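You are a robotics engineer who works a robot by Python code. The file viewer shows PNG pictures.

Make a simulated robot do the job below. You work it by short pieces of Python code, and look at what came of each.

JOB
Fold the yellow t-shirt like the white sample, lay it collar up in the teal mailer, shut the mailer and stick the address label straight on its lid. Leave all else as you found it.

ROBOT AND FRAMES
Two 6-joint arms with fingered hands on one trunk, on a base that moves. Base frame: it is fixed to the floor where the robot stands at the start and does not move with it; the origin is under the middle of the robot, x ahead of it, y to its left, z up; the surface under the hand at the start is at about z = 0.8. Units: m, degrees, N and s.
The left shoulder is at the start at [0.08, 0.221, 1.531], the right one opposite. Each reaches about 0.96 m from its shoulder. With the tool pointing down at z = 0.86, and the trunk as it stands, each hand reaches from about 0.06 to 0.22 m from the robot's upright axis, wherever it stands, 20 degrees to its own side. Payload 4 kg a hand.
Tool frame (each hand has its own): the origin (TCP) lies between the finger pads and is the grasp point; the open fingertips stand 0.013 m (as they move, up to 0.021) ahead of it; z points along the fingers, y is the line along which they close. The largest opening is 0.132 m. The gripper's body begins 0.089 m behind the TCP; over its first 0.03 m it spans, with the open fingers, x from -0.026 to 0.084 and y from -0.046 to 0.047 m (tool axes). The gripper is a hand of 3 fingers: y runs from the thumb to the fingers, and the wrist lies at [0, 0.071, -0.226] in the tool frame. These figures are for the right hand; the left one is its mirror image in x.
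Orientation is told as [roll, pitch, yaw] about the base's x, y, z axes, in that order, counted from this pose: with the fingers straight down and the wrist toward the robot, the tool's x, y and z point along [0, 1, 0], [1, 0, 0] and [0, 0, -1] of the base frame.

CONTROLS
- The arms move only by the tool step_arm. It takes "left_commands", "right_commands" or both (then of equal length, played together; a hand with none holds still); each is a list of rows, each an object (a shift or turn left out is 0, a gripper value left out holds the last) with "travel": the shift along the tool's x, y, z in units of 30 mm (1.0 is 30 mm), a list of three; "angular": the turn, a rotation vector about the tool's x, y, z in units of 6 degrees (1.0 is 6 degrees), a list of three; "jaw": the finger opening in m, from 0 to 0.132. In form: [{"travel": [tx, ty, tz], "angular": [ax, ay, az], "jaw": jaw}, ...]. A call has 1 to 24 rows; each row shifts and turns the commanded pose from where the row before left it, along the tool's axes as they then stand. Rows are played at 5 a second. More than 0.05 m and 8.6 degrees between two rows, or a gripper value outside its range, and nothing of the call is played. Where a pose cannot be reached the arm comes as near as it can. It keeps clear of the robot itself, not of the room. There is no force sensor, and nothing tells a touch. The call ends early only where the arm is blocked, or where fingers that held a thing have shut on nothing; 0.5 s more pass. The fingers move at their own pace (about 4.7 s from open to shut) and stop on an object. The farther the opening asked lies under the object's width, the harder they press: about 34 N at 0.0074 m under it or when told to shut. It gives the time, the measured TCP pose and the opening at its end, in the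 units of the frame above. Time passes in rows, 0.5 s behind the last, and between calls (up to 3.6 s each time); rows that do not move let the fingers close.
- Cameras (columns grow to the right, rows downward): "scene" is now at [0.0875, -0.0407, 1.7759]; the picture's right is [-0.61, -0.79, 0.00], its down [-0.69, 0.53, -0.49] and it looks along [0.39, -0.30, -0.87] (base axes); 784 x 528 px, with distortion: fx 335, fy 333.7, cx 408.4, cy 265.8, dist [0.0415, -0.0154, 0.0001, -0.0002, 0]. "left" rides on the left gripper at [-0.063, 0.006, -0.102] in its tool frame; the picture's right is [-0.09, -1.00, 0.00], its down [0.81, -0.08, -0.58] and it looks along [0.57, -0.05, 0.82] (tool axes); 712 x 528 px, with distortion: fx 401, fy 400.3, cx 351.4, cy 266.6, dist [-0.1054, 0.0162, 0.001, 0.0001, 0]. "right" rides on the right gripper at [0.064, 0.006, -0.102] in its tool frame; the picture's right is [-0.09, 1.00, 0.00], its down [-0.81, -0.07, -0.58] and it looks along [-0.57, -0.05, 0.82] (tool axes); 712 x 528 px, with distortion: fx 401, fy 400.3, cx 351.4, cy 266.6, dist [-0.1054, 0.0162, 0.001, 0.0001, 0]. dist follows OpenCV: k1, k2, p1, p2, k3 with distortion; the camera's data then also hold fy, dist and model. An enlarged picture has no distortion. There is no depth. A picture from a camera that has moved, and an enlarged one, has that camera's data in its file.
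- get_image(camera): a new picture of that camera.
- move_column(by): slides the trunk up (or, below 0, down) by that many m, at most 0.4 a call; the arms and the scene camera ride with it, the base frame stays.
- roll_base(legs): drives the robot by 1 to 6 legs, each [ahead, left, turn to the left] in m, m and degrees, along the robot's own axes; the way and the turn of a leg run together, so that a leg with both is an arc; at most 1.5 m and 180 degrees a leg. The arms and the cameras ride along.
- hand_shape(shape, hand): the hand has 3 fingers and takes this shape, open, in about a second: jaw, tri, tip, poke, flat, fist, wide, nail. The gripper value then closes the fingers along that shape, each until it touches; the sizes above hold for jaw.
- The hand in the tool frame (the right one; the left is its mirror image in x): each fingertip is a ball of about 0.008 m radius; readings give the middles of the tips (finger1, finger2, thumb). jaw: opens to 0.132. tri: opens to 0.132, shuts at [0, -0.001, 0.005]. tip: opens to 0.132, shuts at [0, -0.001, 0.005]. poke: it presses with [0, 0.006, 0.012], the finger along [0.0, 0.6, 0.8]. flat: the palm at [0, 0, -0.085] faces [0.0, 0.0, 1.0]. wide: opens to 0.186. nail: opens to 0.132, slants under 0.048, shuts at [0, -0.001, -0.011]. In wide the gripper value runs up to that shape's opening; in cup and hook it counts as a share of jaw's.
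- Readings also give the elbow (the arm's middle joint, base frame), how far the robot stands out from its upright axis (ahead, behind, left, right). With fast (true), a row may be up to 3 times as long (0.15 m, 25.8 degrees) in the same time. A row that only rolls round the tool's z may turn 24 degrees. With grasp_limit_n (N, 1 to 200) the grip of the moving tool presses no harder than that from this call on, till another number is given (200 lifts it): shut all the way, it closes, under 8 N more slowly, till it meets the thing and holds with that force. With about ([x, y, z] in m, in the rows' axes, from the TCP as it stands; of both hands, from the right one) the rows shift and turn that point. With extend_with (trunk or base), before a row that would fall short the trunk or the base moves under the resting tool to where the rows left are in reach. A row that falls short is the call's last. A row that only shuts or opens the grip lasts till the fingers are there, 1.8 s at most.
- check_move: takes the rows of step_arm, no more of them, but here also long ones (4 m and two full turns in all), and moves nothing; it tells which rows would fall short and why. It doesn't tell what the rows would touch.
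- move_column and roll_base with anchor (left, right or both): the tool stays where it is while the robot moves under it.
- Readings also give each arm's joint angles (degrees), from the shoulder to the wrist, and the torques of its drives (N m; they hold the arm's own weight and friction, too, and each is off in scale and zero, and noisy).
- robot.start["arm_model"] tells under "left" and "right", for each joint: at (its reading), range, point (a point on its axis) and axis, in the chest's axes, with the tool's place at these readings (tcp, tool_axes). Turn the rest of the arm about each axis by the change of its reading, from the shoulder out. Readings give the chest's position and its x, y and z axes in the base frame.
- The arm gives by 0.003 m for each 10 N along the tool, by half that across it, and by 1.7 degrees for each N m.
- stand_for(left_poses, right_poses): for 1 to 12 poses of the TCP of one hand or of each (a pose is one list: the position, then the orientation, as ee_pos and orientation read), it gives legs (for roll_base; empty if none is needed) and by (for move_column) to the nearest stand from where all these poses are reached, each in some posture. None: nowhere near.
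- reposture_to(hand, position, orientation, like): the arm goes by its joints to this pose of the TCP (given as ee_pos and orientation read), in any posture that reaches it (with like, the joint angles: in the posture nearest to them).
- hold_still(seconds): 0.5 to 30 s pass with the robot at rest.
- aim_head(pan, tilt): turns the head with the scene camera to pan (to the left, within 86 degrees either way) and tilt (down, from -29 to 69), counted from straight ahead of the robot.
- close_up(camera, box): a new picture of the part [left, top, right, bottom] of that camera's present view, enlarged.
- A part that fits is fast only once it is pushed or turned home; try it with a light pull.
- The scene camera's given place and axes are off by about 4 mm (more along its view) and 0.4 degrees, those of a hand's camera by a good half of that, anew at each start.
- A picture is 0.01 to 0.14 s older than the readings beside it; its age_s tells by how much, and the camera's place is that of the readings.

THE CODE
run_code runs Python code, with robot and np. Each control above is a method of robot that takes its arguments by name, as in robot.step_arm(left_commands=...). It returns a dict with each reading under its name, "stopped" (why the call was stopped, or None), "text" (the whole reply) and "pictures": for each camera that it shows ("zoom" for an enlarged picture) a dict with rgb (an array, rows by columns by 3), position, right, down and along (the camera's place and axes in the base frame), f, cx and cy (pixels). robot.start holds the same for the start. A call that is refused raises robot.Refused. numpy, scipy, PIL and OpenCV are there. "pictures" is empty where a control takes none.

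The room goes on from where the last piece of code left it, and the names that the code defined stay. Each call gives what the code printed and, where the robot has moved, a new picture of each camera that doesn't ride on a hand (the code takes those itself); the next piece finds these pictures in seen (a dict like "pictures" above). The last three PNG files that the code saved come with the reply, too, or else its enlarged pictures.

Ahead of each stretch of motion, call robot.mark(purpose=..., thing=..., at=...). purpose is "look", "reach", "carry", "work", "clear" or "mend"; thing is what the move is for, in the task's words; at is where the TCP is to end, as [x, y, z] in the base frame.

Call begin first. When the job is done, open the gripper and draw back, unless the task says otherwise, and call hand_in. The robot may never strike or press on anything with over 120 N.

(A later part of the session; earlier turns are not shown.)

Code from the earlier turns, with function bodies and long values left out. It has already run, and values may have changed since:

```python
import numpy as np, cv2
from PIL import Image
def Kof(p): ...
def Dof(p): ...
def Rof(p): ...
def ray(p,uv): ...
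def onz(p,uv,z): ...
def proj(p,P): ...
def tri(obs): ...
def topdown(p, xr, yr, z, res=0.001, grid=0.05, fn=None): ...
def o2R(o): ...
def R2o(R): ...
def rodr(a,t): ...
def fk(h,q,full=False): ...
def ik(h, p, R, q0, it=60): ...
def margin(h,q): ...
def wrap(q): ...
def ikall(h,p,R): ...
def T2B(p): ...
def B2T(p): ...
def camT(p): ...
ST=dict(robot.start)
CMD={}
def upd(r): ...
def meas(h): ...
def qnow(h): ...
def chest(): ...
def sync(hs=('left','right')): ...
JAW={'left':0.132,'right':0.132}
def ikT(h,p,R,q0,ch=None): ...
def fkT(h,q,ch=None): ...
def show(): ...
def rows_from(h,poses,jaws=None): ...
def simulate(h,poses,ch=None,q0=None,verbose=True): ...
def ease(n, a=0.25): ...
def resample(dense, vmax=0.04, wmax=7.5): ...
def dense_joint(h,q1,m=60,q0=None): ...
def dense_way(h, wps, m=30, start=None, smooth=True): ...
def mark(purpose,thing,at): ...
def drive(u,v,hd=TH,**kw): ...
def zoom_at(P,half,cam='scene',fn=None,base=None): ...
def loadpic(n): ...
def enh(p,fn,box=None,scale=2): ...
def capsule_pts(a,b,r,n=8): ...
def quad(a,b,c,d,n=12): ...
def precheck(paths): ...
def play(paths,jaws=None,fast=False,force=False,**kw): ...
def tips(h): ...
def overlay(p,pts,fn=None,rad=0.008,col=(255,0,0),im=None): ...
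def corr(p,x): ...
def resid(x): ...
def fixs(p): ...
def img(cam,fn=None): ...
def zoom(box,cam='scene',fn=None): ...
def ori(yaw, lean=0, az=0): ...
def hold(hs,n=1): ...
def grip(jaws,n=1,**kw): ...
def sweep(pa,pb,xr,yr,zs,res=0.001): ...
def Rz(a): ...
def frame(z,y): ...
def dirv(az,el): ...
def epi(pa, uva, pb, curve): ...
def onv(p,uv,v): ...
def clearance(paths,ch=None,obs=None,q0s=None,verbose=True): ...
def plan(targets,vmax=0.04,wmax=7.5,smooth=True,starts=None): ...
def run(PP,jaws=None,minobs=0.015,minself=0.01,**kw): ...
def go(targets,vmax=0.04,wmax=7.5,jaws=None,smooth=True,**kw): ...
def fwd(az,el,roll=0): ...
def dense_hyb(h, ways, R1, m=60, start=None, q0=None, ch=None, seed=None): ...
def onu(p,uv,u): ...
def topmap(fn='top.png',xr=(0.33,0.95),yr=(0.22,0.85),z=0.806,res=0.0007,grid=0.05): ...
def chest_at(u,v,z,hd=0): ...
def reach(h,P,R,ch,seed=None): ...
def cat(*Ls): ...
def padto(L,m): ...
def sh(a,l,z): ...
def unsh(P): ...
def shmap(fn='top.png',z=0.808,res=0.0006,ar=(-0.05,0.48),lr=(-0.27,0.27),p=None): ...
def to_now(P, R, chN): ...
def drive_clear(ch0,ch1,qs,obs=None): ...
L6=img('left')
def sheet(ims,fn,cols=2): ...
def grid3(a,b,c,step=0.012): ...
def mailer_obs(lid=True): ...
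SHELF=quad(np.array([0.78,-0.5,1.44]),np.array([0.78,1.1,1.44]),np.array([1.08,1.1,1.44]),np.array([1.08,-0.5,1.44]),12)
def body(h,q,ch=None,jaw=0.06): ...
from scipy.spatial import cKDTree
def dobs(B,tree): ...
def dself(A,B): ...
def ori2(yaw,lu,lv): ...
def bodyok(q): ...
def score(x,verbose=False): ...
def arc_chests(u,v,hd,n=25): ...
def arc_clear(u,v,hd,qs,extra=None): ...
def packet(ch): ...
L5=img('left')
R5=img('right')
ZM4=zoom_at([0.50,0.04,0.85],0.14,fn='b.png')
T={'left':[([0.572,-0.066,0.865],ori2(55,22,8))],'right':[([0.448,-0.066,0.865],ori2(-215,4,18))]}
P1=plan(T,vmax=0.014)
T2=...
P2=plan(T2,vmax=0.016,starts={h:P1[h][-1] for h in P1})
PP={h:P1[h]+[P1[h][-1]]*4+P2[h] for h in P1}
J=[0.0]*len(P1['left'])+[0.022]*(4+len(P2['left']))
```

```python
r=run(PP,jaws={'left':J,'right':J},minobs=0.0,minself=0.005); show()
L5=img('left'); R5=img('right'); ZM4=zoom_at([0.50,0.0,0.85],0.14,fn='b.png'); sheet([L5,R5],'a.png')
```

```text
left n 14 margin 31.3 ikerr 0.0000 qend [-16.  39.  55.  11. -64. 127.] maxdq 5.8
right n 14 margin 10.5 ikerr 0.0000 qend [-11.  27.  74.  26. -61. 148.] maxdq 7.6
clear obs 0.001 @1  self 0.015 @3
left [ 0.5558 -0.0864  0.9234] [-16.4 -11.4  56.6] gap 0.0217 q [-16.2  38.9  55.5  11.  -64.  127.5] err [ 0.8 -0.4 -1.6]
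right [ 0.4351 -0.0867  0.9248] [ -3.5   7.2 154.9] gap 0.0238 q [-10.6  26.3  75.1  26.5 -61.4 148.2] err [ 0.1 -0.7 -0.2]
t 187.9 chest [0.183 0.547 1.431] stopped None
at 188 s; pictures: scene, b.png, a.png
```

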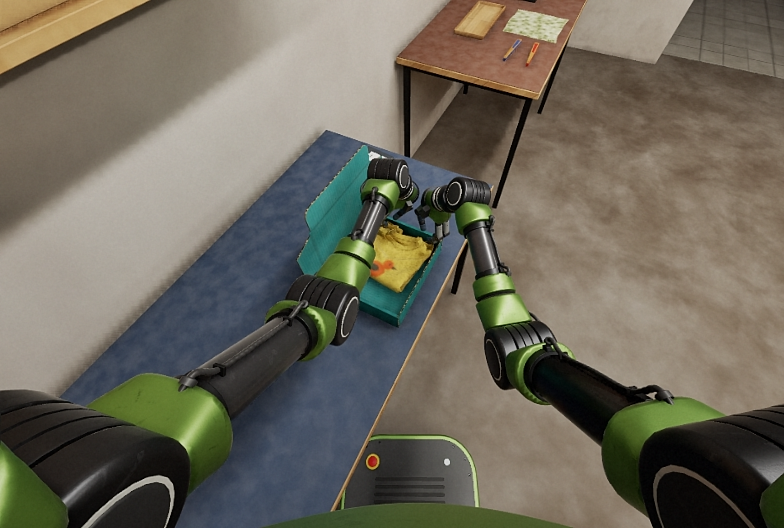

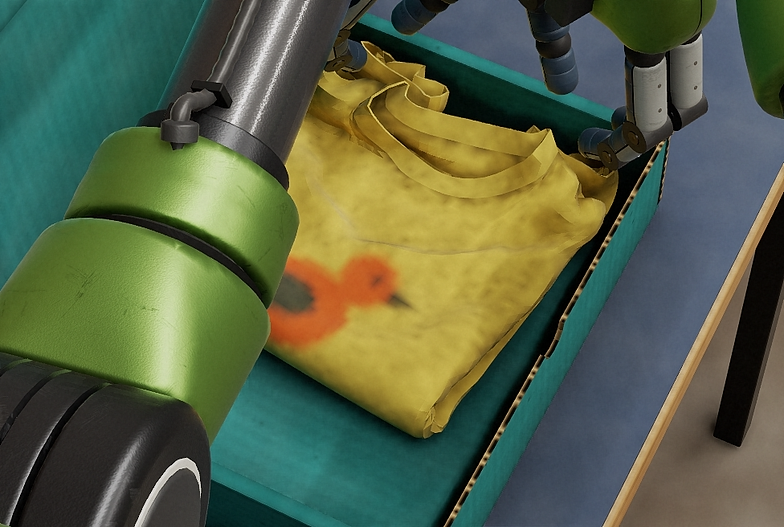

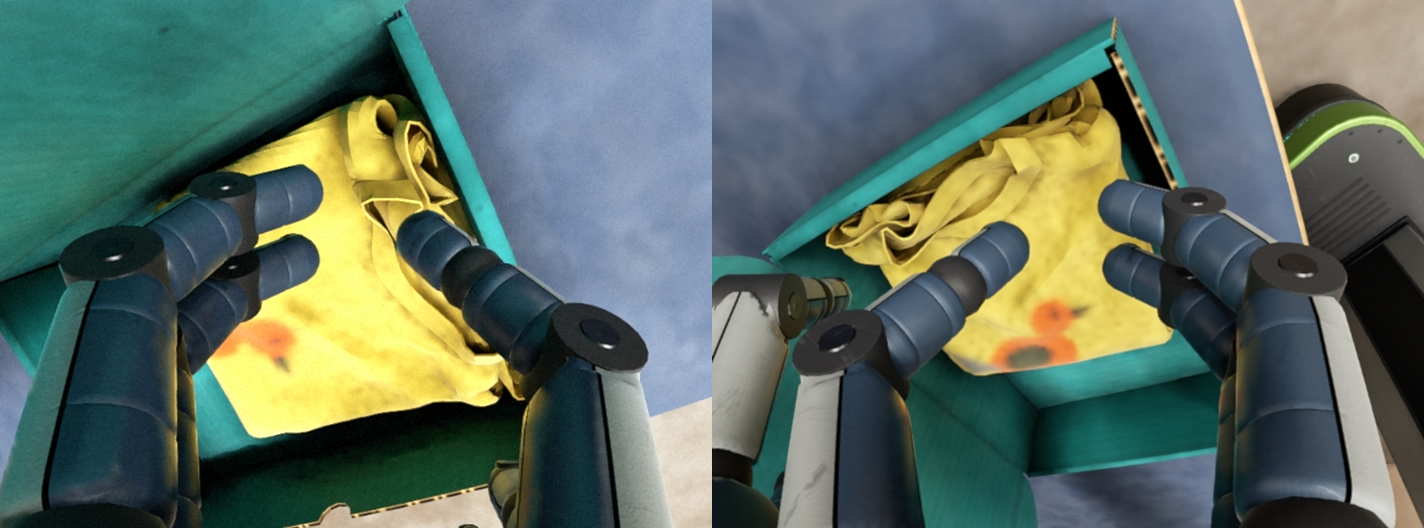

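```python
print(tri([(ZM4,(408,305)),(L5,(287,371)),(R5,(373,309))]))
print(tri([(ZM4,(425,437)),(L5,(252,436))]))
print(tri([(ZM4,(549,130)),(R5,(312,138))]))
ZLs=zoom([300,70,560,263],'left','a.png'); ZRs=zoom([100,50,430,295],'right','b.png')
```

```text
(array([0.49030993, 0.01411635, 0.83531581]), [array([ 1.6, -2. ]), array([-3.4, -0.9]), array([ 1.4, -1.8])])
(array([0.44850882, 0.07505631, 0.82318953]), [array([ 3.7, -0.4]), array([-2.3, -1.4])])
(array([ 0.4603294 , -0.10477709,  0.85676094]), [array([7.4, 5.7]), array([-10.4,   5.4])])
at 188 s; pictures: a.png, b.png
```

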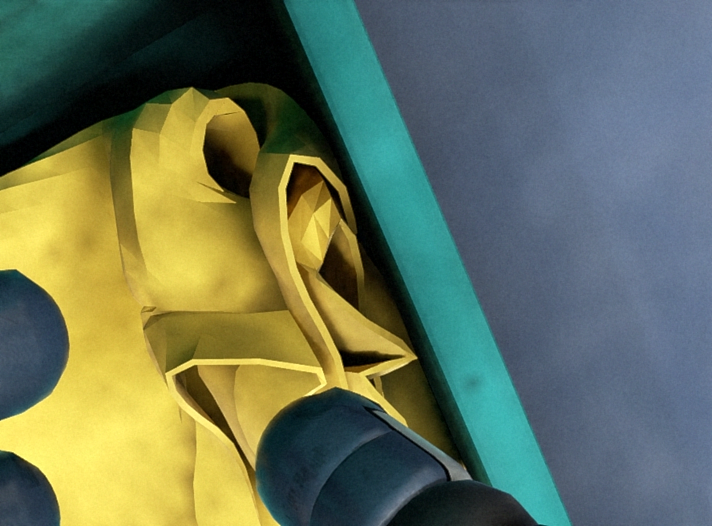

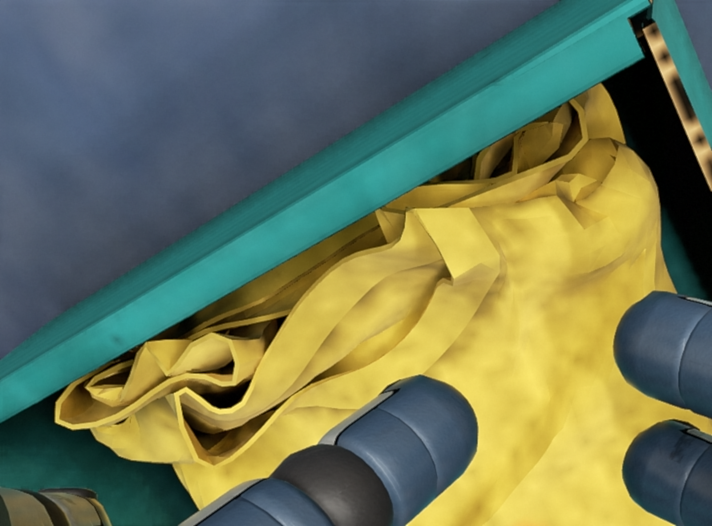

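```python
T={'left':[([0.545,0.05,0.975],ori2(58,16,0)),([0.53,0.20,1.0],ori2(62,8,-4)),([0.52,0.28,1.0],ori2(65,5,-8))],
   'right':[([0.44,-0.03,0.925],ori2(-205,5,0)),([0.50,0.02,0.885],ori2(-203,0,0)),([0.513,0.025,0.831],ori2(-203,0,0))]}
mark('work','yellow t-shirt',[0.513,0.08,0.831])
r=go(T,vmax=0.04,jaws={'right':0.05},minobs=0.005); show()
Za=zoom_at([0.51,0.0,0.84],0.14); R4=img('right')
r=go({'right':[([0.513,0.08,0.831],None)]},vmax=0.012,minobs=0.005); show()
ZM4=zoom_at([0.51,0.0,0.84],0.14); R5=img('right'); sheet([Za,R4,ZM4,R5],'a.png')
```

```text
left n 12 margin 6.4 ikerr 0.0000 qend [  4. -18. 141.  32. -88. 131.] maxdq 10.9
right n 12 margin 10.3 ikerr 0.0000 qend [-27.  27.  60.  12. -48. 161.] maxdq 4.7
clear obs 0.024 @7  self 0.019 @1
left [0.5213 0.2798 0.9997] [-7.8  5.3 64.6] gap 0.0217 q [  4.6 -17.7 140.6  31.9 -88.2 130.9] err [ 1.3 -0.2 -0.3]
right [0.5137 0.0245 0.831 ] [  0.2   0.1 157.2] gap 0.0496 q [-26.8  26.6  60.5  12.3 -48.5 160.4] err [ 0.7 -0.5  0. ]
t 191.3 chest [0.183 0.549 1.431] stopped None
right n 6 margin 4.7 ikerr 0.0000 qend [-31.  21.  69.   8. -51. 167.] maxdq 2.0
clear obs 0.030 @5  self 0.078 @5
left [0.5209 0.2795 0.9987] [-7.8  5.3 64.6] gap 0.0217 q [  4.5 -17.8 140.5  31.8 -88.  130.9] err [ 0.9 -0.5 -1.3]
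right [0.5131 0.0797 0.83  ] [  0.2   0.  157.1] gap 0.051 q [-31.7  20.6  69.6   7.8 -50.7 167.5] err [ 0.1 -0.3 -1. ]
t 193.1 chest [0.183 0.549 1.431] stopped None
at 193 s; pictures: scene, a.png
```

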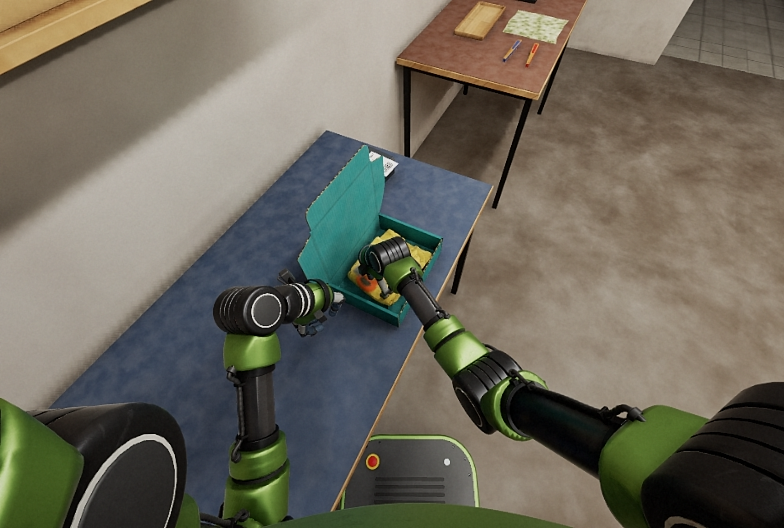

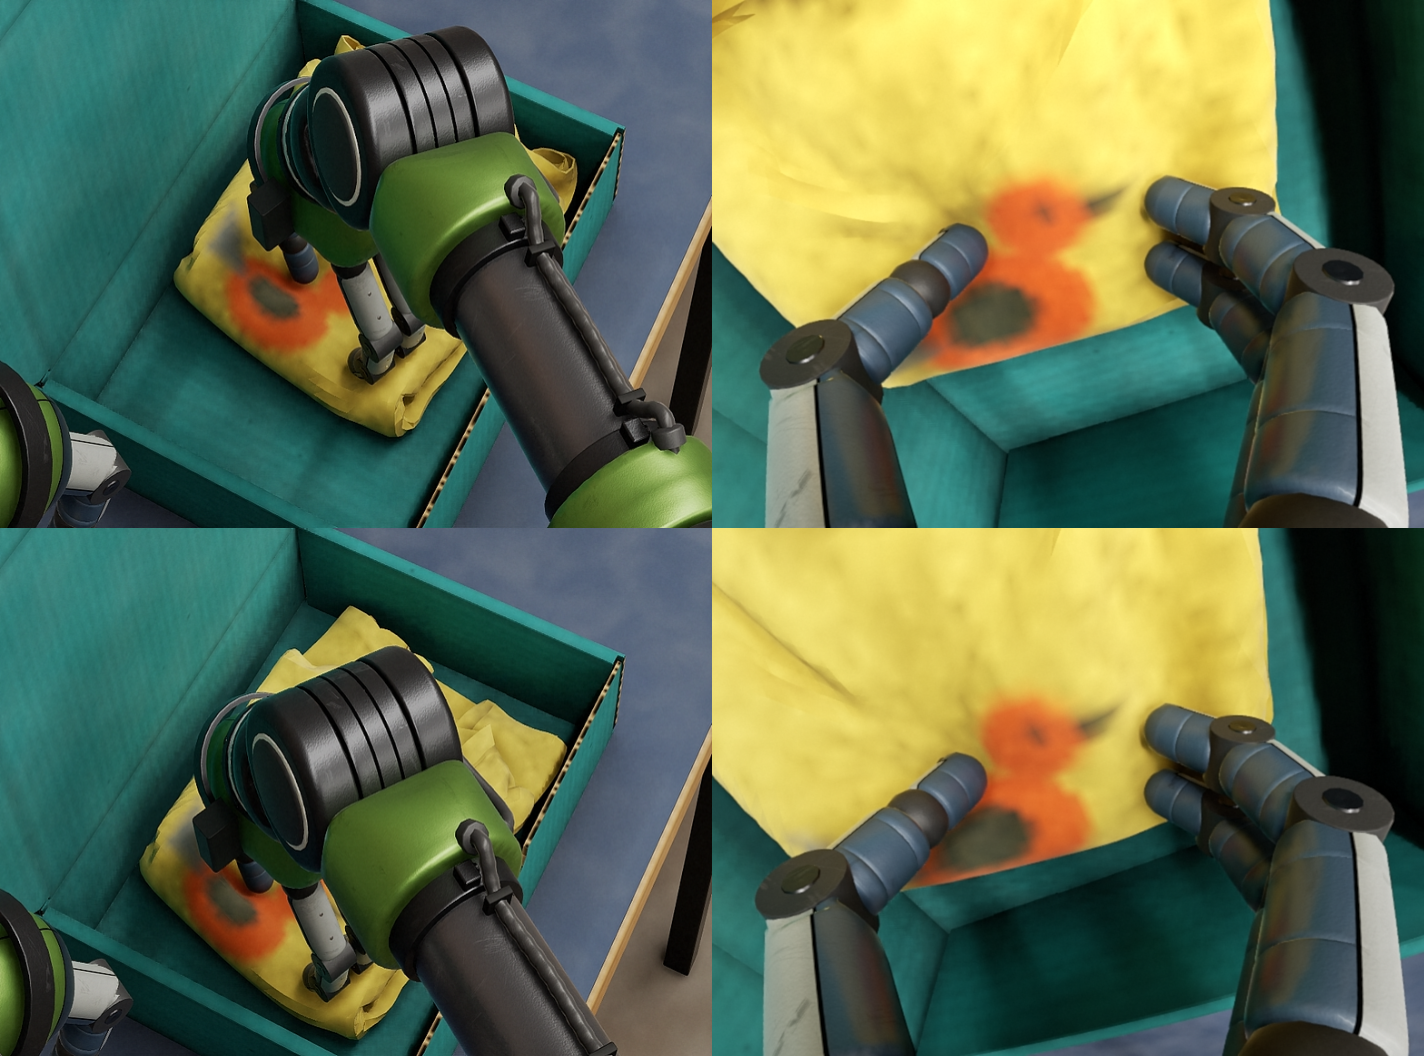

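```python
Image.fromarray(ZM4['rgb']).save('a.png')
print('hem',np.round(onz(ZM4,[(388,79),(622,212),(545,172)],0.815),3))
print('shoulder/collar',np.round(onz(ZM4,[(321,122),(512,200)],0.83),3))
print('fold',np.round(onz(ZM4,[(155,345),(395,510)],0.818),3))
print('box',np.round(onz(ZM4,[(687,129),(44,385)],0.868),3),np.round(onz(ZM4,[(336,74)],0.8055),3))
```

```text
hem [[ 0.584 -0.121  0.815]
 [ 0.424 -0.095  0.815]
 [ 0.474 -0.101  0.815]]
shoulder/collar [[ 0.598 -0.067  0.83 ]
 [ 0.478 -0.066  0.83 ]]
fold [[0.611 0.092 0.818]
 [0.453 0.122 0.818]]
box [[ 0.403 -0.125  0.868]
 [ 0.626  0.157  0.868]] [ 0.618 -0.117  0.806]
at 193 s; pictures: a.png
```

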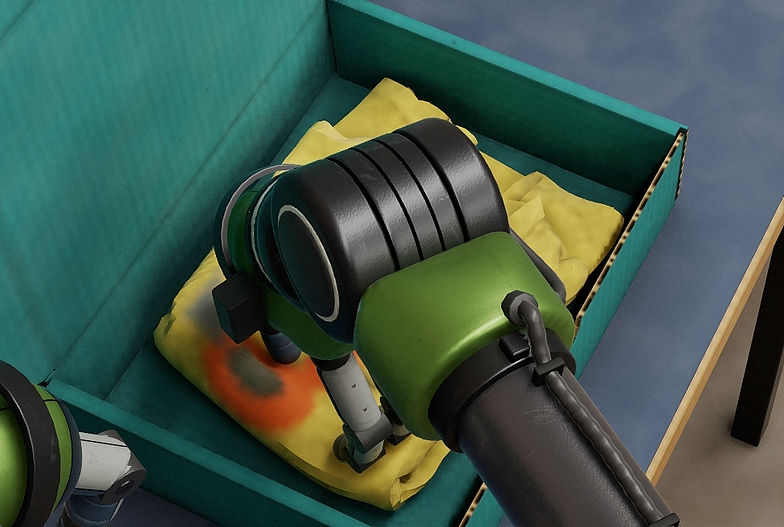

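```python
mark('clear','yellow t-shirt',[0.40,-0.03,0.93])
r=go({'right':[([0.505,0.075,0.875],None),([0.385,-0.03,0.94],ori2(-200,6,0))]},vmax=0.035,jaws={'right':0.03}); show()
def boxmap(fn='top.png',z=0.825,xr=(0.37,0.66),yr=(-0.17,0.2),res=0.0004):
    return topmap(fn,xr,yr,z,res,0.05)
ZM4=boxmap(); Image.fromarray(ZM4['rgb']).save('a.png'); R5=img('right','right.png')
```

```text
right n 8 margin 4.4 ikerr 0.0000 qend [-10.  17.  92.  27. -71. 146.] maxdq 5.8
clear obs 0.029 @3  self 0.083 @0
left [0.5204 0.2794 0.9988] [-7.8  5.3 64.6] gap 0.0217 q [  4.5 -17.8 140.5  31.8 -88.  130.9] err [ 0.4 -0.6 -1.2]
right [ 0.3845 -0.0306  0.9396] [ -2.1   5.7 159.9] gap 0.0293 q [ -9.7  16.1  93.   26.8 -71.6 146.4] err [-0.5 -0.6 -0.4]
t 195.5 chest [0.183 0.549 1.431] stopped None
at 196 s; pictures: scene, top.png, a.png, right.png
```

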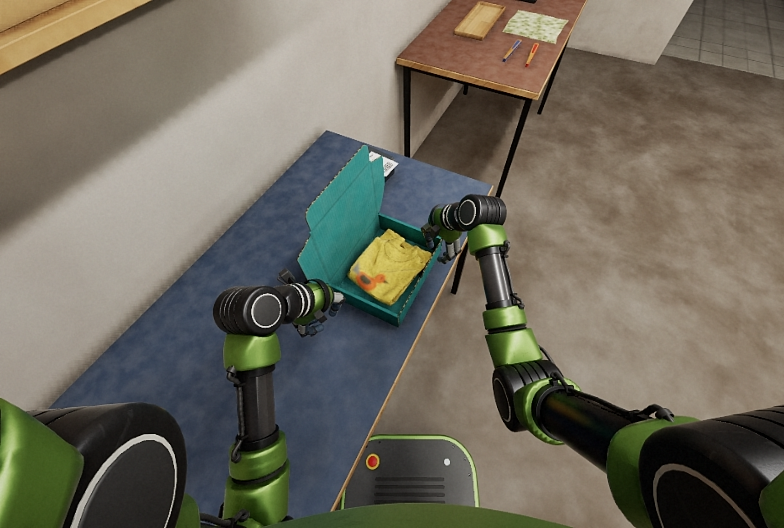

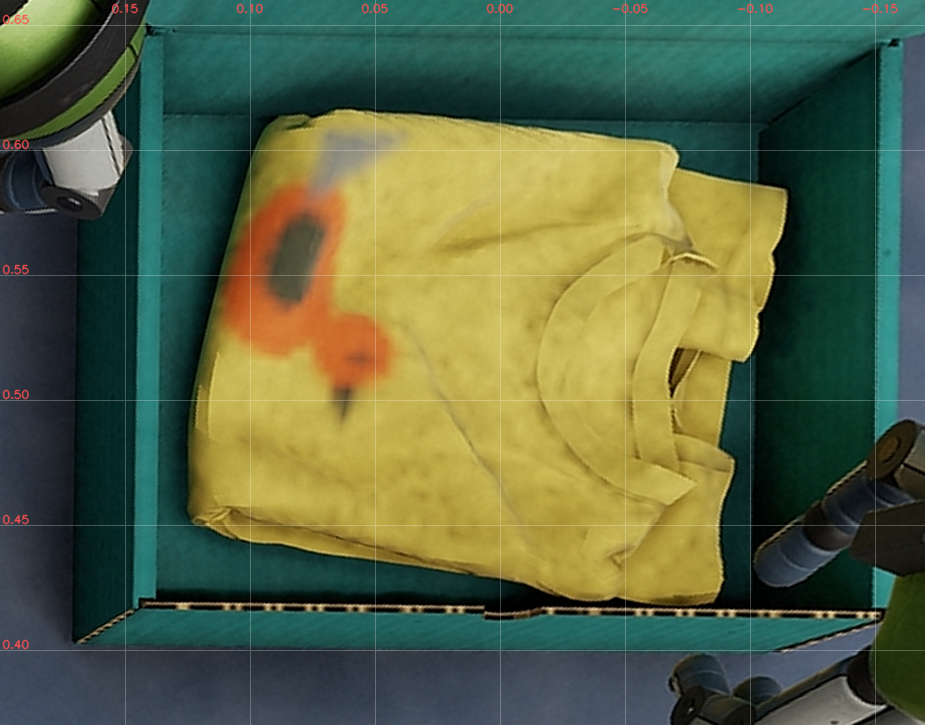

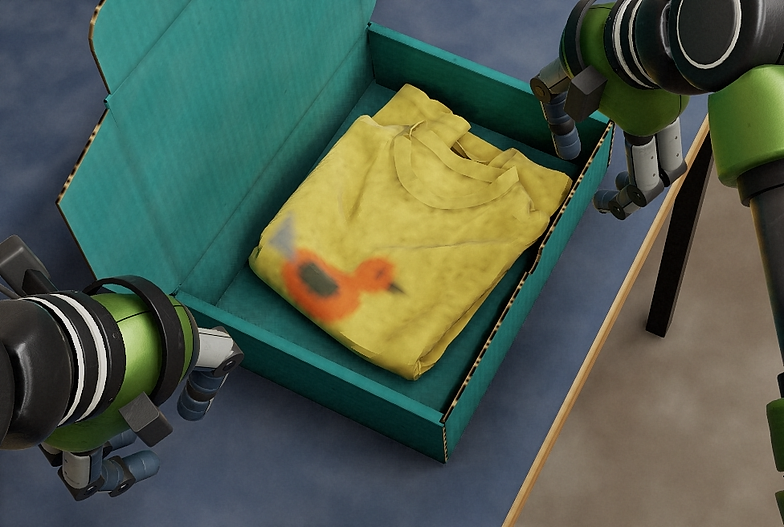

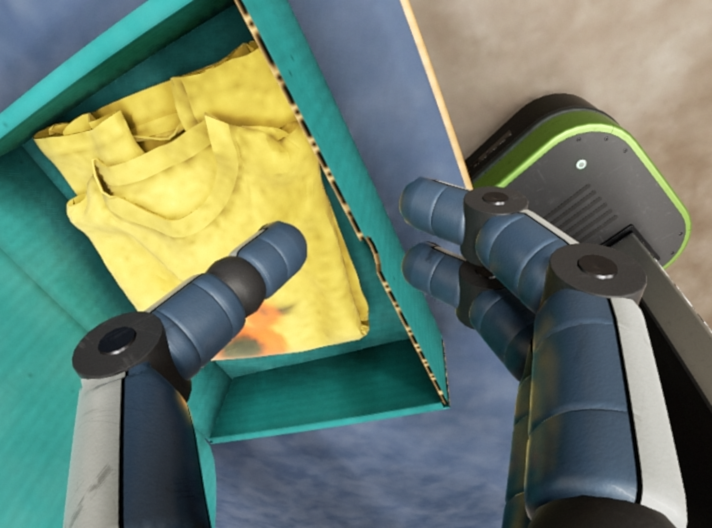

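```python
MB=dict(u0=0.404,u1=0.625,v0=-0.127,v1=0.158,zt=0.868); OBS=np.r_[mailer_obs(),SHELF]; TR=cKDTree(OBS)
Og=ori2(76,21,7)
T={'left':[([0.55,0.16,0.96],ori2(70,14,2)),([0.568,0.088,0.885],Og),([0.572,0.086,0.827],Og)]}
PP=plan(T,vmax=0.03);JAW['left']=0.03;clearance(PP);print(precheck(PP))
mark('reach','yellow t-shirt',[0.572,0.086,0.827])
P0={'left':PP['left'][:-3]}
r=run(P0,jaws={'left':0.03},minobs=0.005); show(); L5=img('left','left.png')
```

```text
left n 12 margin 8.4 ikerr 0.0000 qend [-14.  12.  81.  -2. -60. 148.] maxdq 7.2
clear obs 0.005 @10  self 0.104 @9
True
left n 9 margin 8.4 ikerr 0.0000 qend [-15.  12.  91.  -2. -70. 148.] maxdq 7.2
clear obs 0.008 @7  self 0.108 @8
left [0.5671 0.0876 0.887 ] [-18.4 -11.4  77.6] gap 0.0293 q [-14.6  11.2  92.1  -1.7 -70.3 148.3] err [-0.5 -0.9 -1.5]
right [ 0.3842 -0.0307  0.9393] [ -2.1   5.7 159.9] gap 0.0293 q [ -9.8  16.   93.3  26.6 -71.7 146.5] err [-0.8 -0.7 -0.7]
t 197.9 chest [0.183 0.548 1.431] stopped None
at 198 s; pictures: scene, left.png
```

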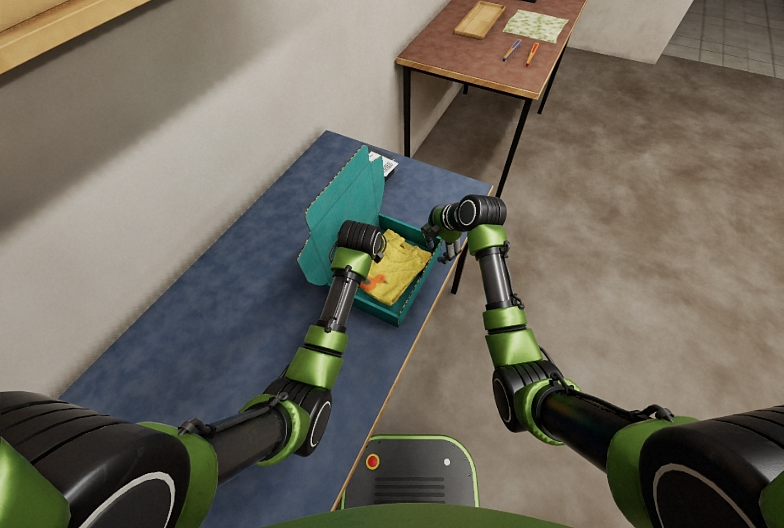

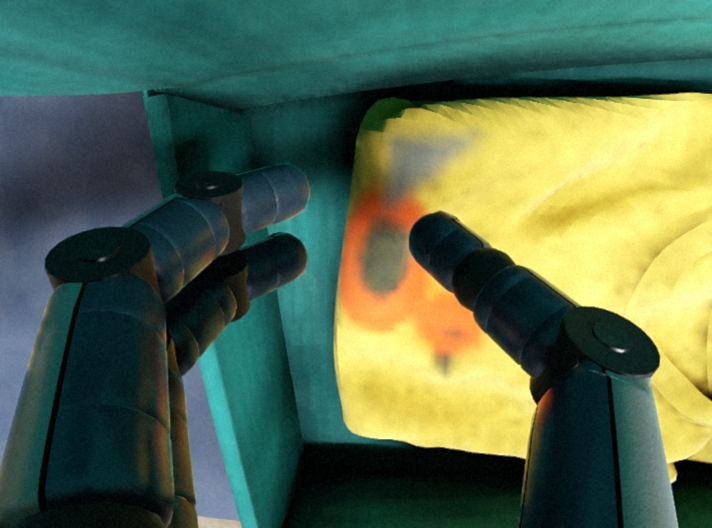

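```python
print('fold',np.round(onz(L5,[(360,130),(352,180),(342,260)],0.82),3),'wall top inner',np.round(onz(L5,[(166,95),(215,360),(255,520)],0.868),3))
def intool(h,p,uv,x):
    P,R=meas(h);o=R.T@(p['position']-P);d=R.T@ray(p,uv)[0];return np.round(o+d*(x-o[0])/d[0],4)
print('knuckle',intool('left',L5,(99,251),-0.022),intool('left',L5,(46,266),-0.022),'dip',intool('left',L5,(210,185),-0.021),'thumb kn',intool('left',L5,(612,341),-0.011),intool('left',L5,(659,362),-0.011))
```

```text
fold [[0.604 0.091 0.82 ]
 [0.583 0.097 0.82 ]
 [0.546 0.107 0.82 ]] wall top inner [[0.623 0.151 0.868]
 [0.519 0.155 0.868]
 [0.432 0.156 0.868]]
knuckle [-0.022   0.0472 -0.045 ] [-0.022   0.0538 -0.0505] dip [-0.021   0.0368 -0.0125] thumb kn [-0.011  -0.0519 -0.0474] [-0.011  -0.0596 -0.0527]
at 198 s; pictures: none, as the robot has not moved
```

```python
r=go({'left':[([0.571,0.085,0.825],Og)]},vmax=0.02,minobs=0.002); L4=img('left')
r=grip({'left':0.0},2,grasp_limit_n=10); print(ST['left_finger_gap'],ST['left_fingertips']); L5=img('left')
mark('work','yellow t-shirt',[0.558,0.113,0.842])
Oh=ori2(80,21,16)
r=go({'left':[([0.568,0.092,0.843],ori2(77,21,11)),([0.558,0.115,0.845],Oh)]},vmax=0.01,minobs=0.002); show()
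L6=img('left'); R5=img('right'); sheet([L4,L5,L6,R5],'a.png'); ZM4=boxmap()
```

```text
left n 4 margin 23.3 ikerr 0.0000 qend [-14.  12.  80.  -2. -60. 149.] maxdq 3.4
clear obs 0.006 @2  self 0.104 @1
0.0026 [[-0.0126, 0.005, 0.0063], [0.0121, 0.0066, 0.0063], [0.0, -0.014, 0.0028]]
left n 6 margin 16.2 ikerr 0.0000 qend [-17.  12.  84.  -8. -71. 156.] maxdq 2.9
clear obs 0.002 @5  self 0.086 @5
Traceback (most recent call last):
  File "code113", line 6, in <module>
    r=go({'left':[([0.568,0.092,0.843],ori2(77,21,11)),([0.558,0.115,0.845],Oh)]},vmax=0.01,minobs=0.002); show()
  File "code43", line 23, in go
    return run(plan(targets,vmax,wmax,smooth),jaws,**kw)
  File "code43", line 20, in run
    if c['obs']<minobs or c['self']<minself: raise RuntimeError('too close')
                                             ^^^^^^^^^^^^^^^^^^^^^^^^^^^^^^^
RuntimeError: too close
at 202 s; pictures: scene
```

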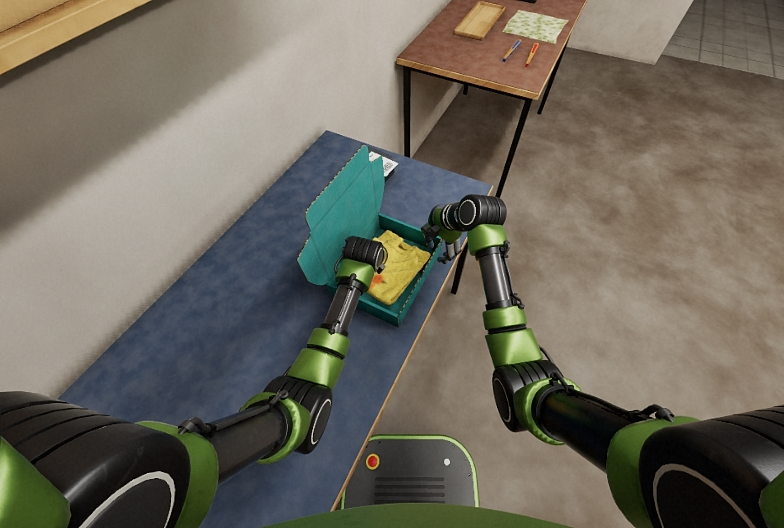

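```python
def hand_spheres(h,p,R,jaw):
    s=1 if h=='right' else -1
    S=[(p+R@[0,0.005,-0.125],0.04),(p+R@[0,0,-0.10],0.03),(p+R@[s*0.071,0.007,-0.114],0.02),(p+R@[s*0.055,0.02,-0.14],0.02),(p+R@[-s*0.04,0.01,-0.135],0.014)]
    k=0.040+0.25*jaw;d=0.023+0.45*jaw;t=0.008+jaw/2
    for x in(-0.012,0.012): S+=capsule_pts(p+R@[x,0.03,-0.085],p+R@[x,k,-0.046],0.011,4)+capsule_pts(p+R@[x,k,-0.046],p+R@[x,d,-0.0125],0.0095,5)[1:]+capsule_pts(p+R@[x,d,-0.0125],p+R@[x,t,0.005],0.0082,4)[1:]
    S+=capsule_pts(p+R@[0,-0.025,-0.088],p+R@[0,-k-0.005,-0.047],0.012,4)+capsule_pts(p+R@[0,-k-0.005,-0.047],p+R@[0,-t,0.004],0.009,8)[1:]
    return S
def body(h,q,ch=None,jaw=0.06):
    c,C=ch or chest(); p,R,pts,axs=fk(h,q,True); p=C@p+c;R=C@R;pts=pts@C.T+c
    S=capsule_pts(pts[2],pts[3],0.06,3)+capsule_pts(pts[3],pts[4],0.04,6)+[(pts[4],0.056)]+capsule_pts(pts[4],pts[5],0.04,3)+capsule_pts(pts[5],p+R@[0,0.005,-0.125],0.04,3)+hand_spheres(h,p,R,jaw)
    return np.array([x[0] for x in S]),np.array([x[1] for x in S])
r=go({'left':[([0.568,0.092,0.843],ori2(77,21,11)),([0.558,0.115,0.845],Oh)]},vmax=0.01,minobs=0.002); show()
L6=img('left'); R5=img('right'); sheet([L4,L5,L6,R5],'a.png'); ZM4=boxmap()
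```

```text
left n 6 margin 16.2 ikerr 0.0000 qend [-17.  12.  84.  -8. -71. 156.] maxdq 2.9
clear obs 0.005 @5  self 0.086 @5
left [0.5582 0.1139 0.844 ] [-18.7 -19.2  83.1] gap 0.0023 q [-17.   12.   84.1  -8.4 -71.  155.9] err [ 0.2 -1.1 -1. ]
right [ 0.3842 -0.0306  0.9394] [ -2.1   5.7 159.9] gap 0.0293 q [ -9.8  16.   93.2  26.7 -71.7 146.5] err [-0.8 -0.6 -0.6]
t 206.9 chest [0.183 0.548 1.431] stopped None
at 207 s; pictures: scene, a.png, top.png
```

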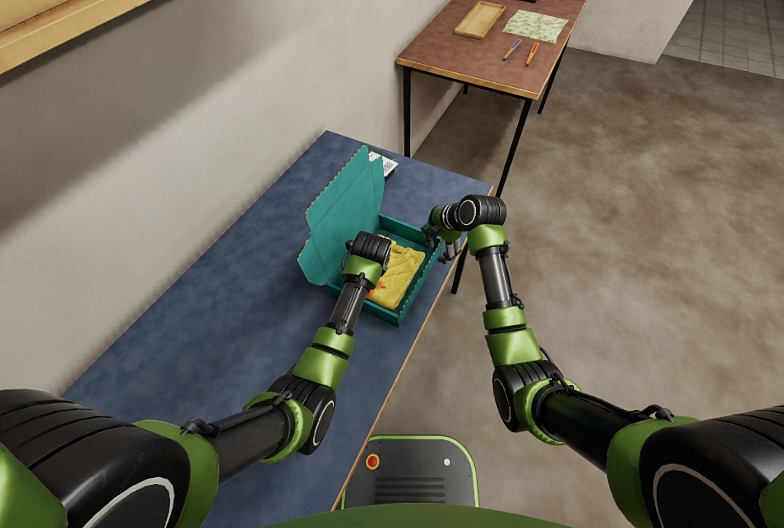

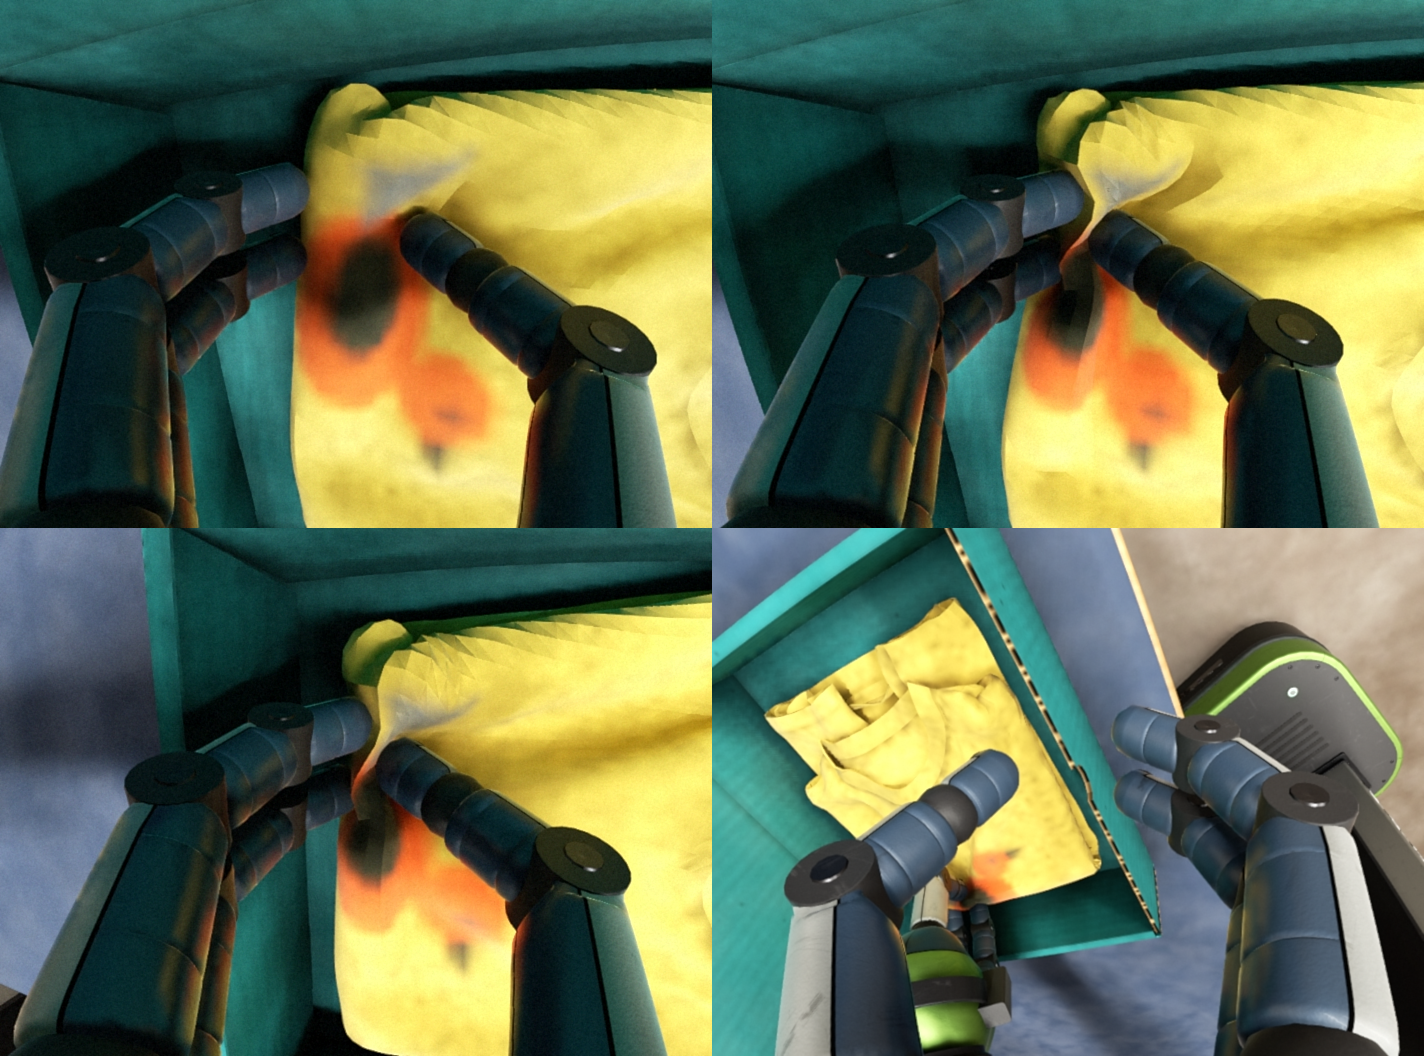

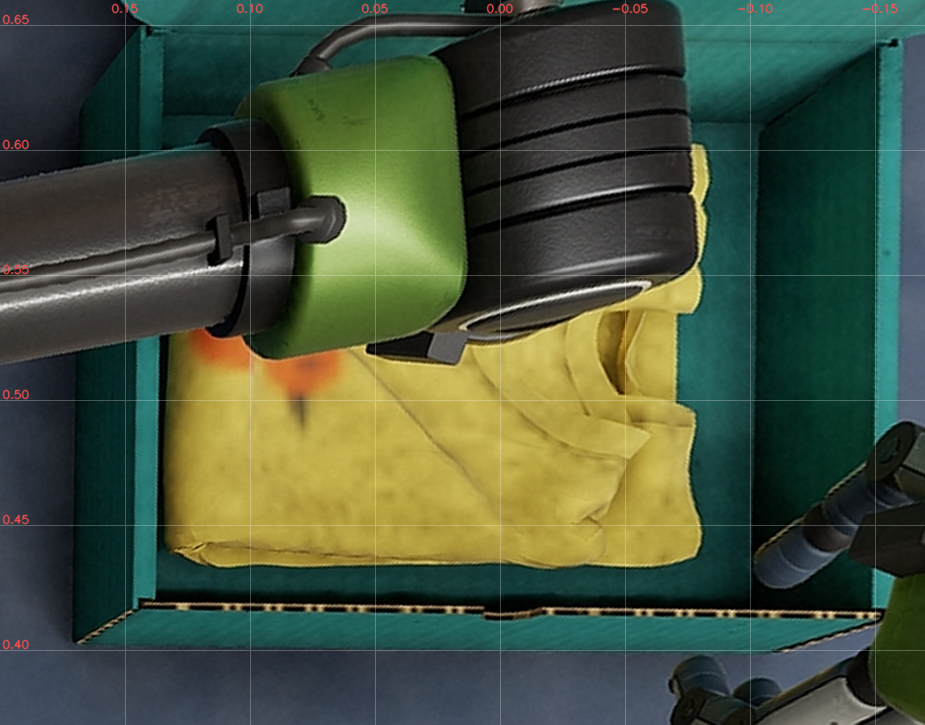

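```python
P1=plan({'left':[([0.556,0.112,0.836],Oh)]},vmax=0.01)
P2=plan({'left':[([0.554,0.105,0.89],ori2(78,20,10)),([0.53,0.20,0.975],ori2(68,10,0)),([0.52,0.28,1.0],ori2(65,5,-8))],
         'right':[([0.39,-0.03,0.94],ori2(-196,5,0)),([0.45,-0.02,0.925],ori2(-188,3,0)),([0.521,-0.008,0.875],ori(-182))]},vmax=0.04,starts={'left':P1['left'][-1]})
PP={'left':P1['left']+[P1['left'][-1]]*3+P2['left'],'right':[CMD['right']]*(len(P1['left'])+3)+P2['right']}
JAW.update(left=0.018,right=0.098)
mark('reach','yellow t-shirt',[0.521,-0.008,0.828])
r=run(PP,jaws={'left':[0.0]*len(P1['left'])+[0.018],'right':0.098},minobs=0.002); show()
R5=img('right','right.png'); ZM4=boxmap()
```

```text
left n 13 margin 6.6 ikerr 0.0000 qend [  4. -17. 140.  32. -88. 131.] maxdq 9.4
right n 13 margin 25.6 ikerr 0.0000 qend [-22.  34.  56.  28. -60. 132.] maxdq 9.3
clear obs 0.001 @0  self 0.083 @0
Traceback (most recent call last):
  File "code115", line 8, in <module>
    r=run(PP,jaws={'left':[0.0]*len(P1['left'])+[0.018],'right':0.098},minobs=0.002); show()
  File "code43", line 20, in run
    if c['obs']<minobs or c['self']<minself: raise RuntimeError('too close')
                                             ^^^^^^^^^^^^^^^^^^^^^^^^^^^^^^^
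RuntimeError: too close
at 207 s; pictures: none, as the robot has not moved
```

```python
P1=plan({'left':[([0.556,0.107,0.838],Oh)]},vmax=0.01)
P2=plan({'left':[([0.554,0.103,0.89],ori2(78,20,10)),([0.53,0.20,0.975],ori2(68,10,0)),([0.52,0.28,1.0],ori2(65,5,-8))],
         'right':[([0.39,-0.03,0.94],ori2(-196,5,0)),([0.45,-0.02,0.925],ori2(-188,3,0)),([0.521,-0.008,0.875],ori(-182))]},vmax=0.04,starts={'left':P1['left'][-1]})
PP={'left':P1['left']+[P1['left'][-1]]*3+P2['left'],'right':[CMD['right']]*(len(P1['left'])+3)+P2['right']}
JAW.update(left=0.016,right=0.098)
r=run(PP,jaws={'left':[0.0]*len(P1['left'])+[0.016],'right':0.098},minobs=0.001); show()
R5=img('right','right.png'); ZM4=boxmap()
```

```text
left n 14 margin 6.6 ikerr 0.0000 qend [  4. -17. 140.  32. -88. 131.] maxdq 9.6
right n 14 margin 25.6 ikerr 0.0000 qend [-22.  34.  56.  28. -60. 132.] maxdq 9.3
clear obs 0.003 @0  self 0.079 @1
left [0.5206 0.2792 0.9991] [-7.9  5.  64.7] gap 0.0165 q [  4.1 -17.7 140.6  31.3 -88.2 131.3] err [ 0.6 -0.8 -0.9]
right [ 0.5214 -0.0081  0.8737] [  0.   -0.2 178. ] gap 0.0998 q [-22.5  33.5  56.3  28.1 -60.3 132.6] err [ 0.4 -0.1 -1.3]
t 211.0 chest [0.183 0.549 1.431] stopped None
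at 211 s; pictures: scene, right.png, top.png
```

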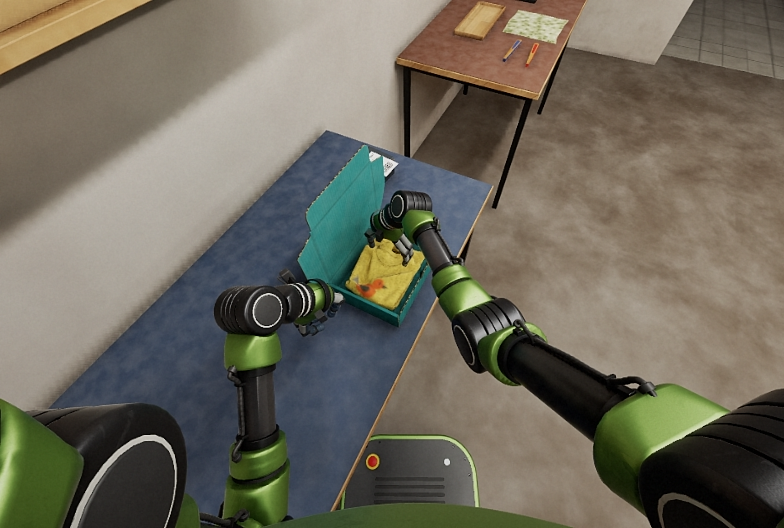

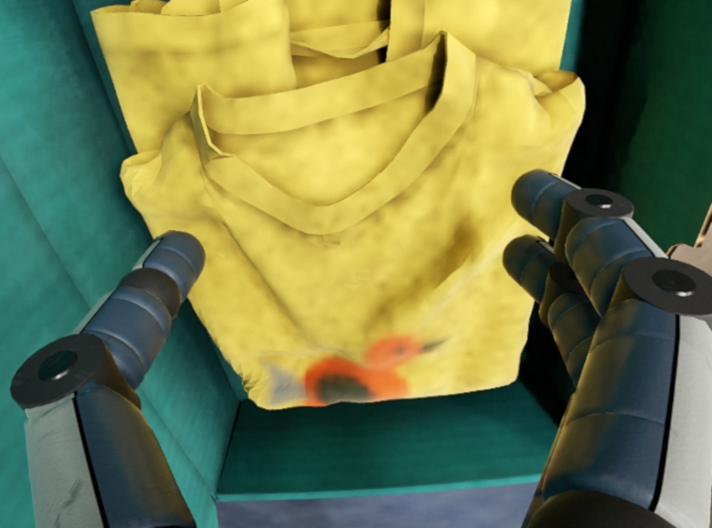

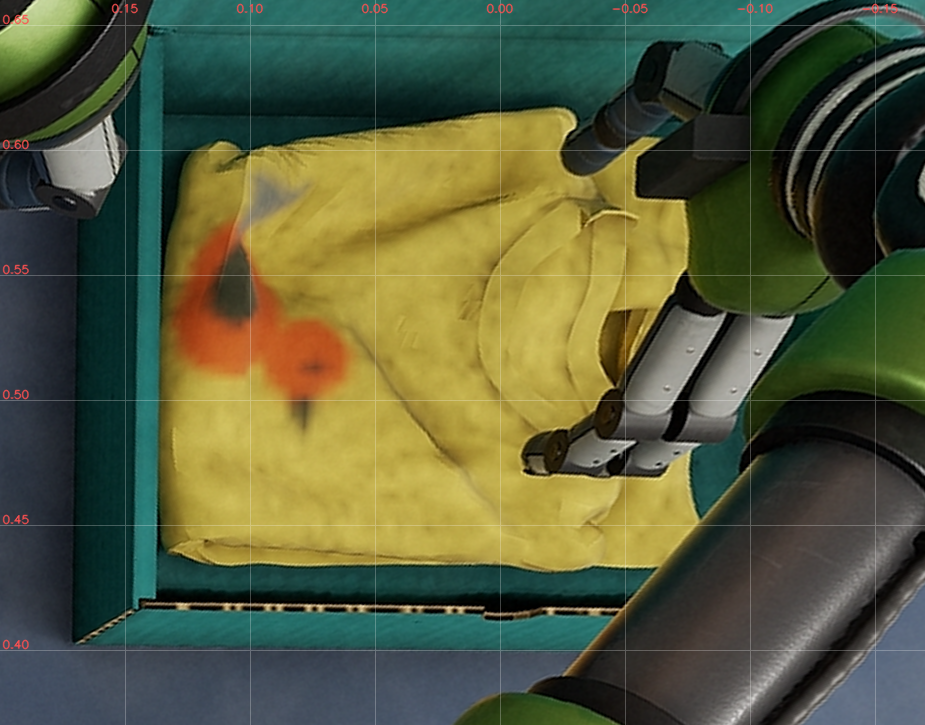

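```python
mark('work','yellow t-shirt',[0.520,-0.045,0.8285])
r=go({'right':[([0.526,-0.004,0.8285],ori(-176))]},vmax=0.02,minobs=0.002); R4=img('right')
r=go({'right':[([0.520,-0.044,0.8285],ori(-182))]},vmax=0.01,minobs=0.002); show()
R5=img('right'); sheet([R4,R5],'a.png'); ZM4=boxmap()
```

```text
right n 3 margin 38.4 ikerr 0.0000 qend [-22.  38.  40.  35. -54. 119.] maxdq 5.8
clear obs 0.016 @2  self 0.165 @2
right n 5 margin 25.7 ikerr 0.0000 qend [-20.  45.  28.  36. -47. 118.] maxdq 3.3
clear obs 0.017 @0  self 0.167 @0
left [0.5211 0.2796 0.999 ] [-7.9  5.  64.7] gap 0.0165 q [  4.2 -17.7 140.6  31.4 -88.2 131.1] err [ 1.1 -0.4 -1. ]
right [ 0.5201 -0.044   0.8267] [ -0.3  -0.1 177.8] gap 0.096 q [-19.7  44.   29.4  35.9 -47.8 119.3] err [ 0.1  0.  -1.8]
t 213.8 chest [0.183 0.549 1.431] stopped None
at 215 s; pictures: scene, a.png, top.png
```

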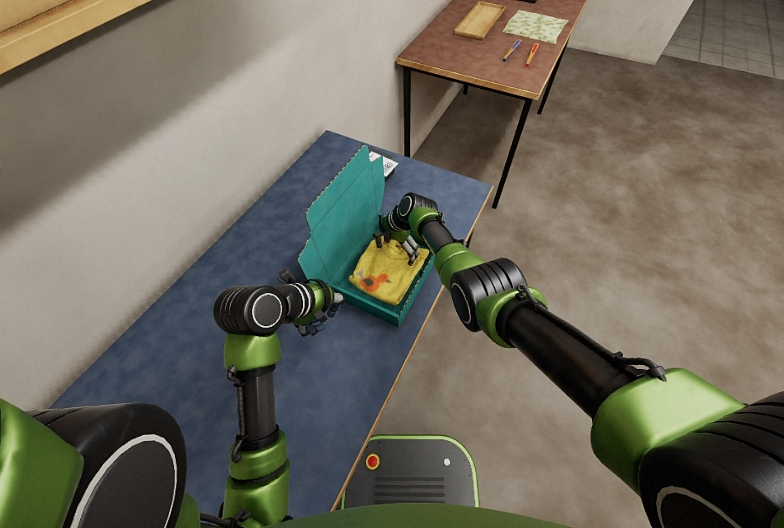

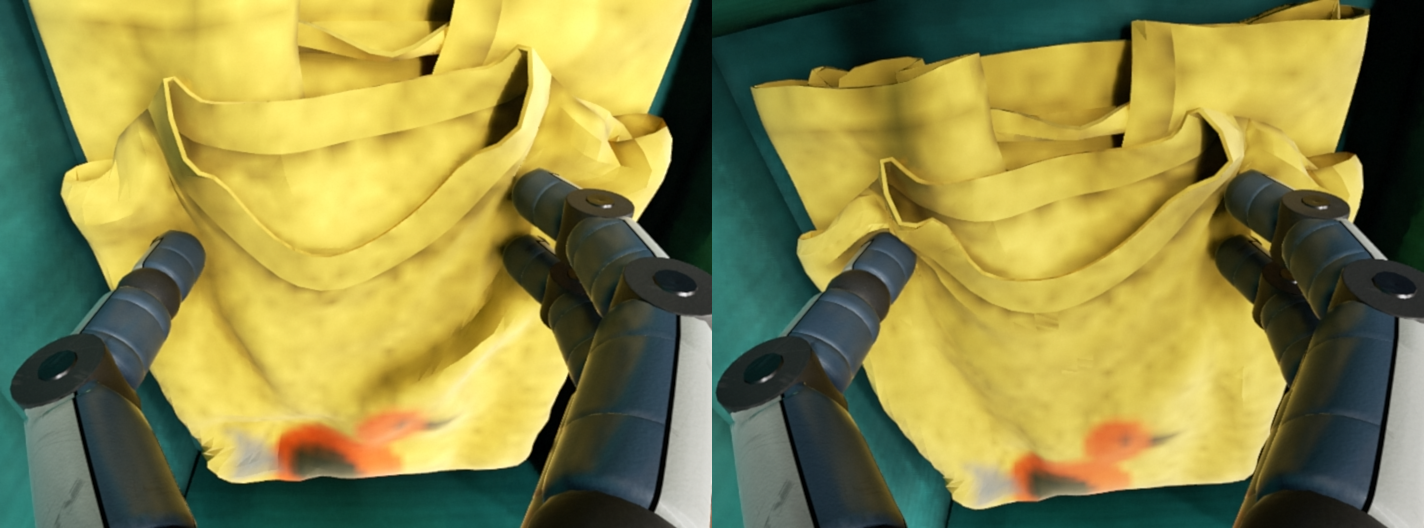

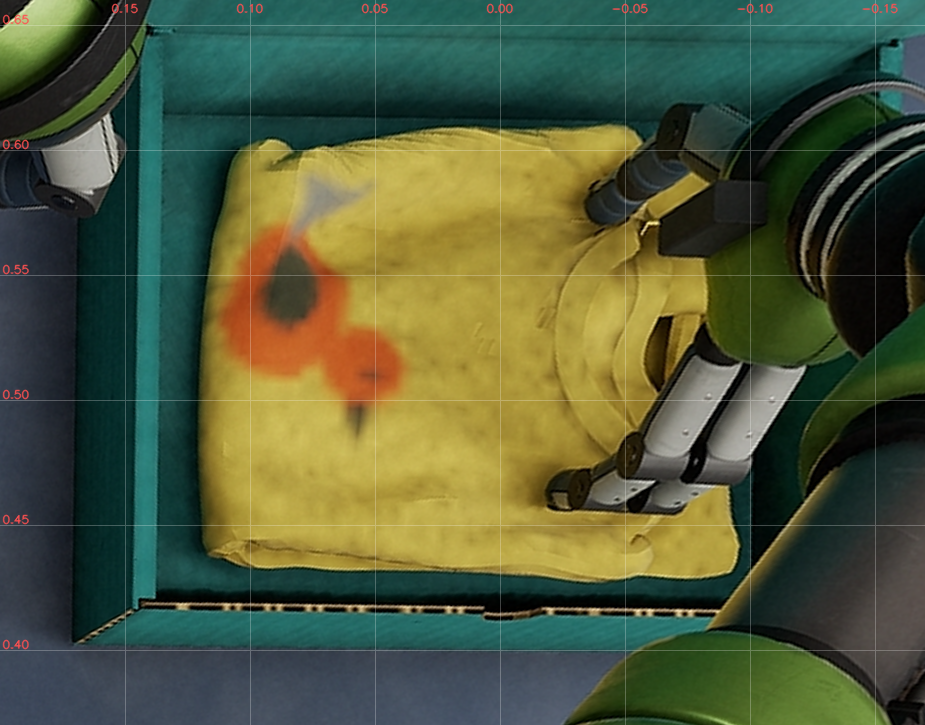

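```python
mark('reach','yellow t-shirt',[0.52,-0.05,0.89])
T={'right':[([0.515,-0.044,0.89],None),([0.42,-0.05,0.935],ori2(-186,4,0)),([0.33,-0.06,0.94],ori2(-190,6,0))],
   'left':[([0.52,0.26,0.995],ori2(66,6,-7)),([0.52,0.11,0.95],ori2(74,8,-3)),([0.517,-0.045,0.89],ori2(84,10,0))]}
JAW.update(left=0.028,right=0.06)
r=go(T,vmax=0.04,jaws={'left':0.028,'right':0.03},minobs=0.004); show()
L5=img('left','left.png'); R5=img('right','right.png'); ZM4=zoom_at([0.51,-0.04,0.83],0.09,fn='a.png')
```

```text
left n 12 margin 6.8 ikerr 0.0000 qend [-19.  28.  67.   1. -55. 163.] maxdq 9.9
right n 12 margin 33.6 ikerr 0.0000 qend [ -1.  17.  91.  36. -80. 130.] maxdq 11.4
clear obs 0.028 @5  self 0.059 @11
left [ 0.5181 -0.0458  0.8887] [-9.9 -1.  84. ] gap 0.0281 q [-18.4  27.7  68.2   1.2 -55.7 162.6] err [ 1.1 -0.8 -1.3]
right [ 0.33   -0.06    0.9392] [ -1.1   5.5 169.9] gap 0.0299 q [ -1.5  17.   91.9  35.8 -80.1 130.6] err [ 0.   0.  -0.8]
t 218.6 chest [0.183 0.547 1.431] stopped None
at 219 s; pictures: scene, left.png, right.png, a.png
```

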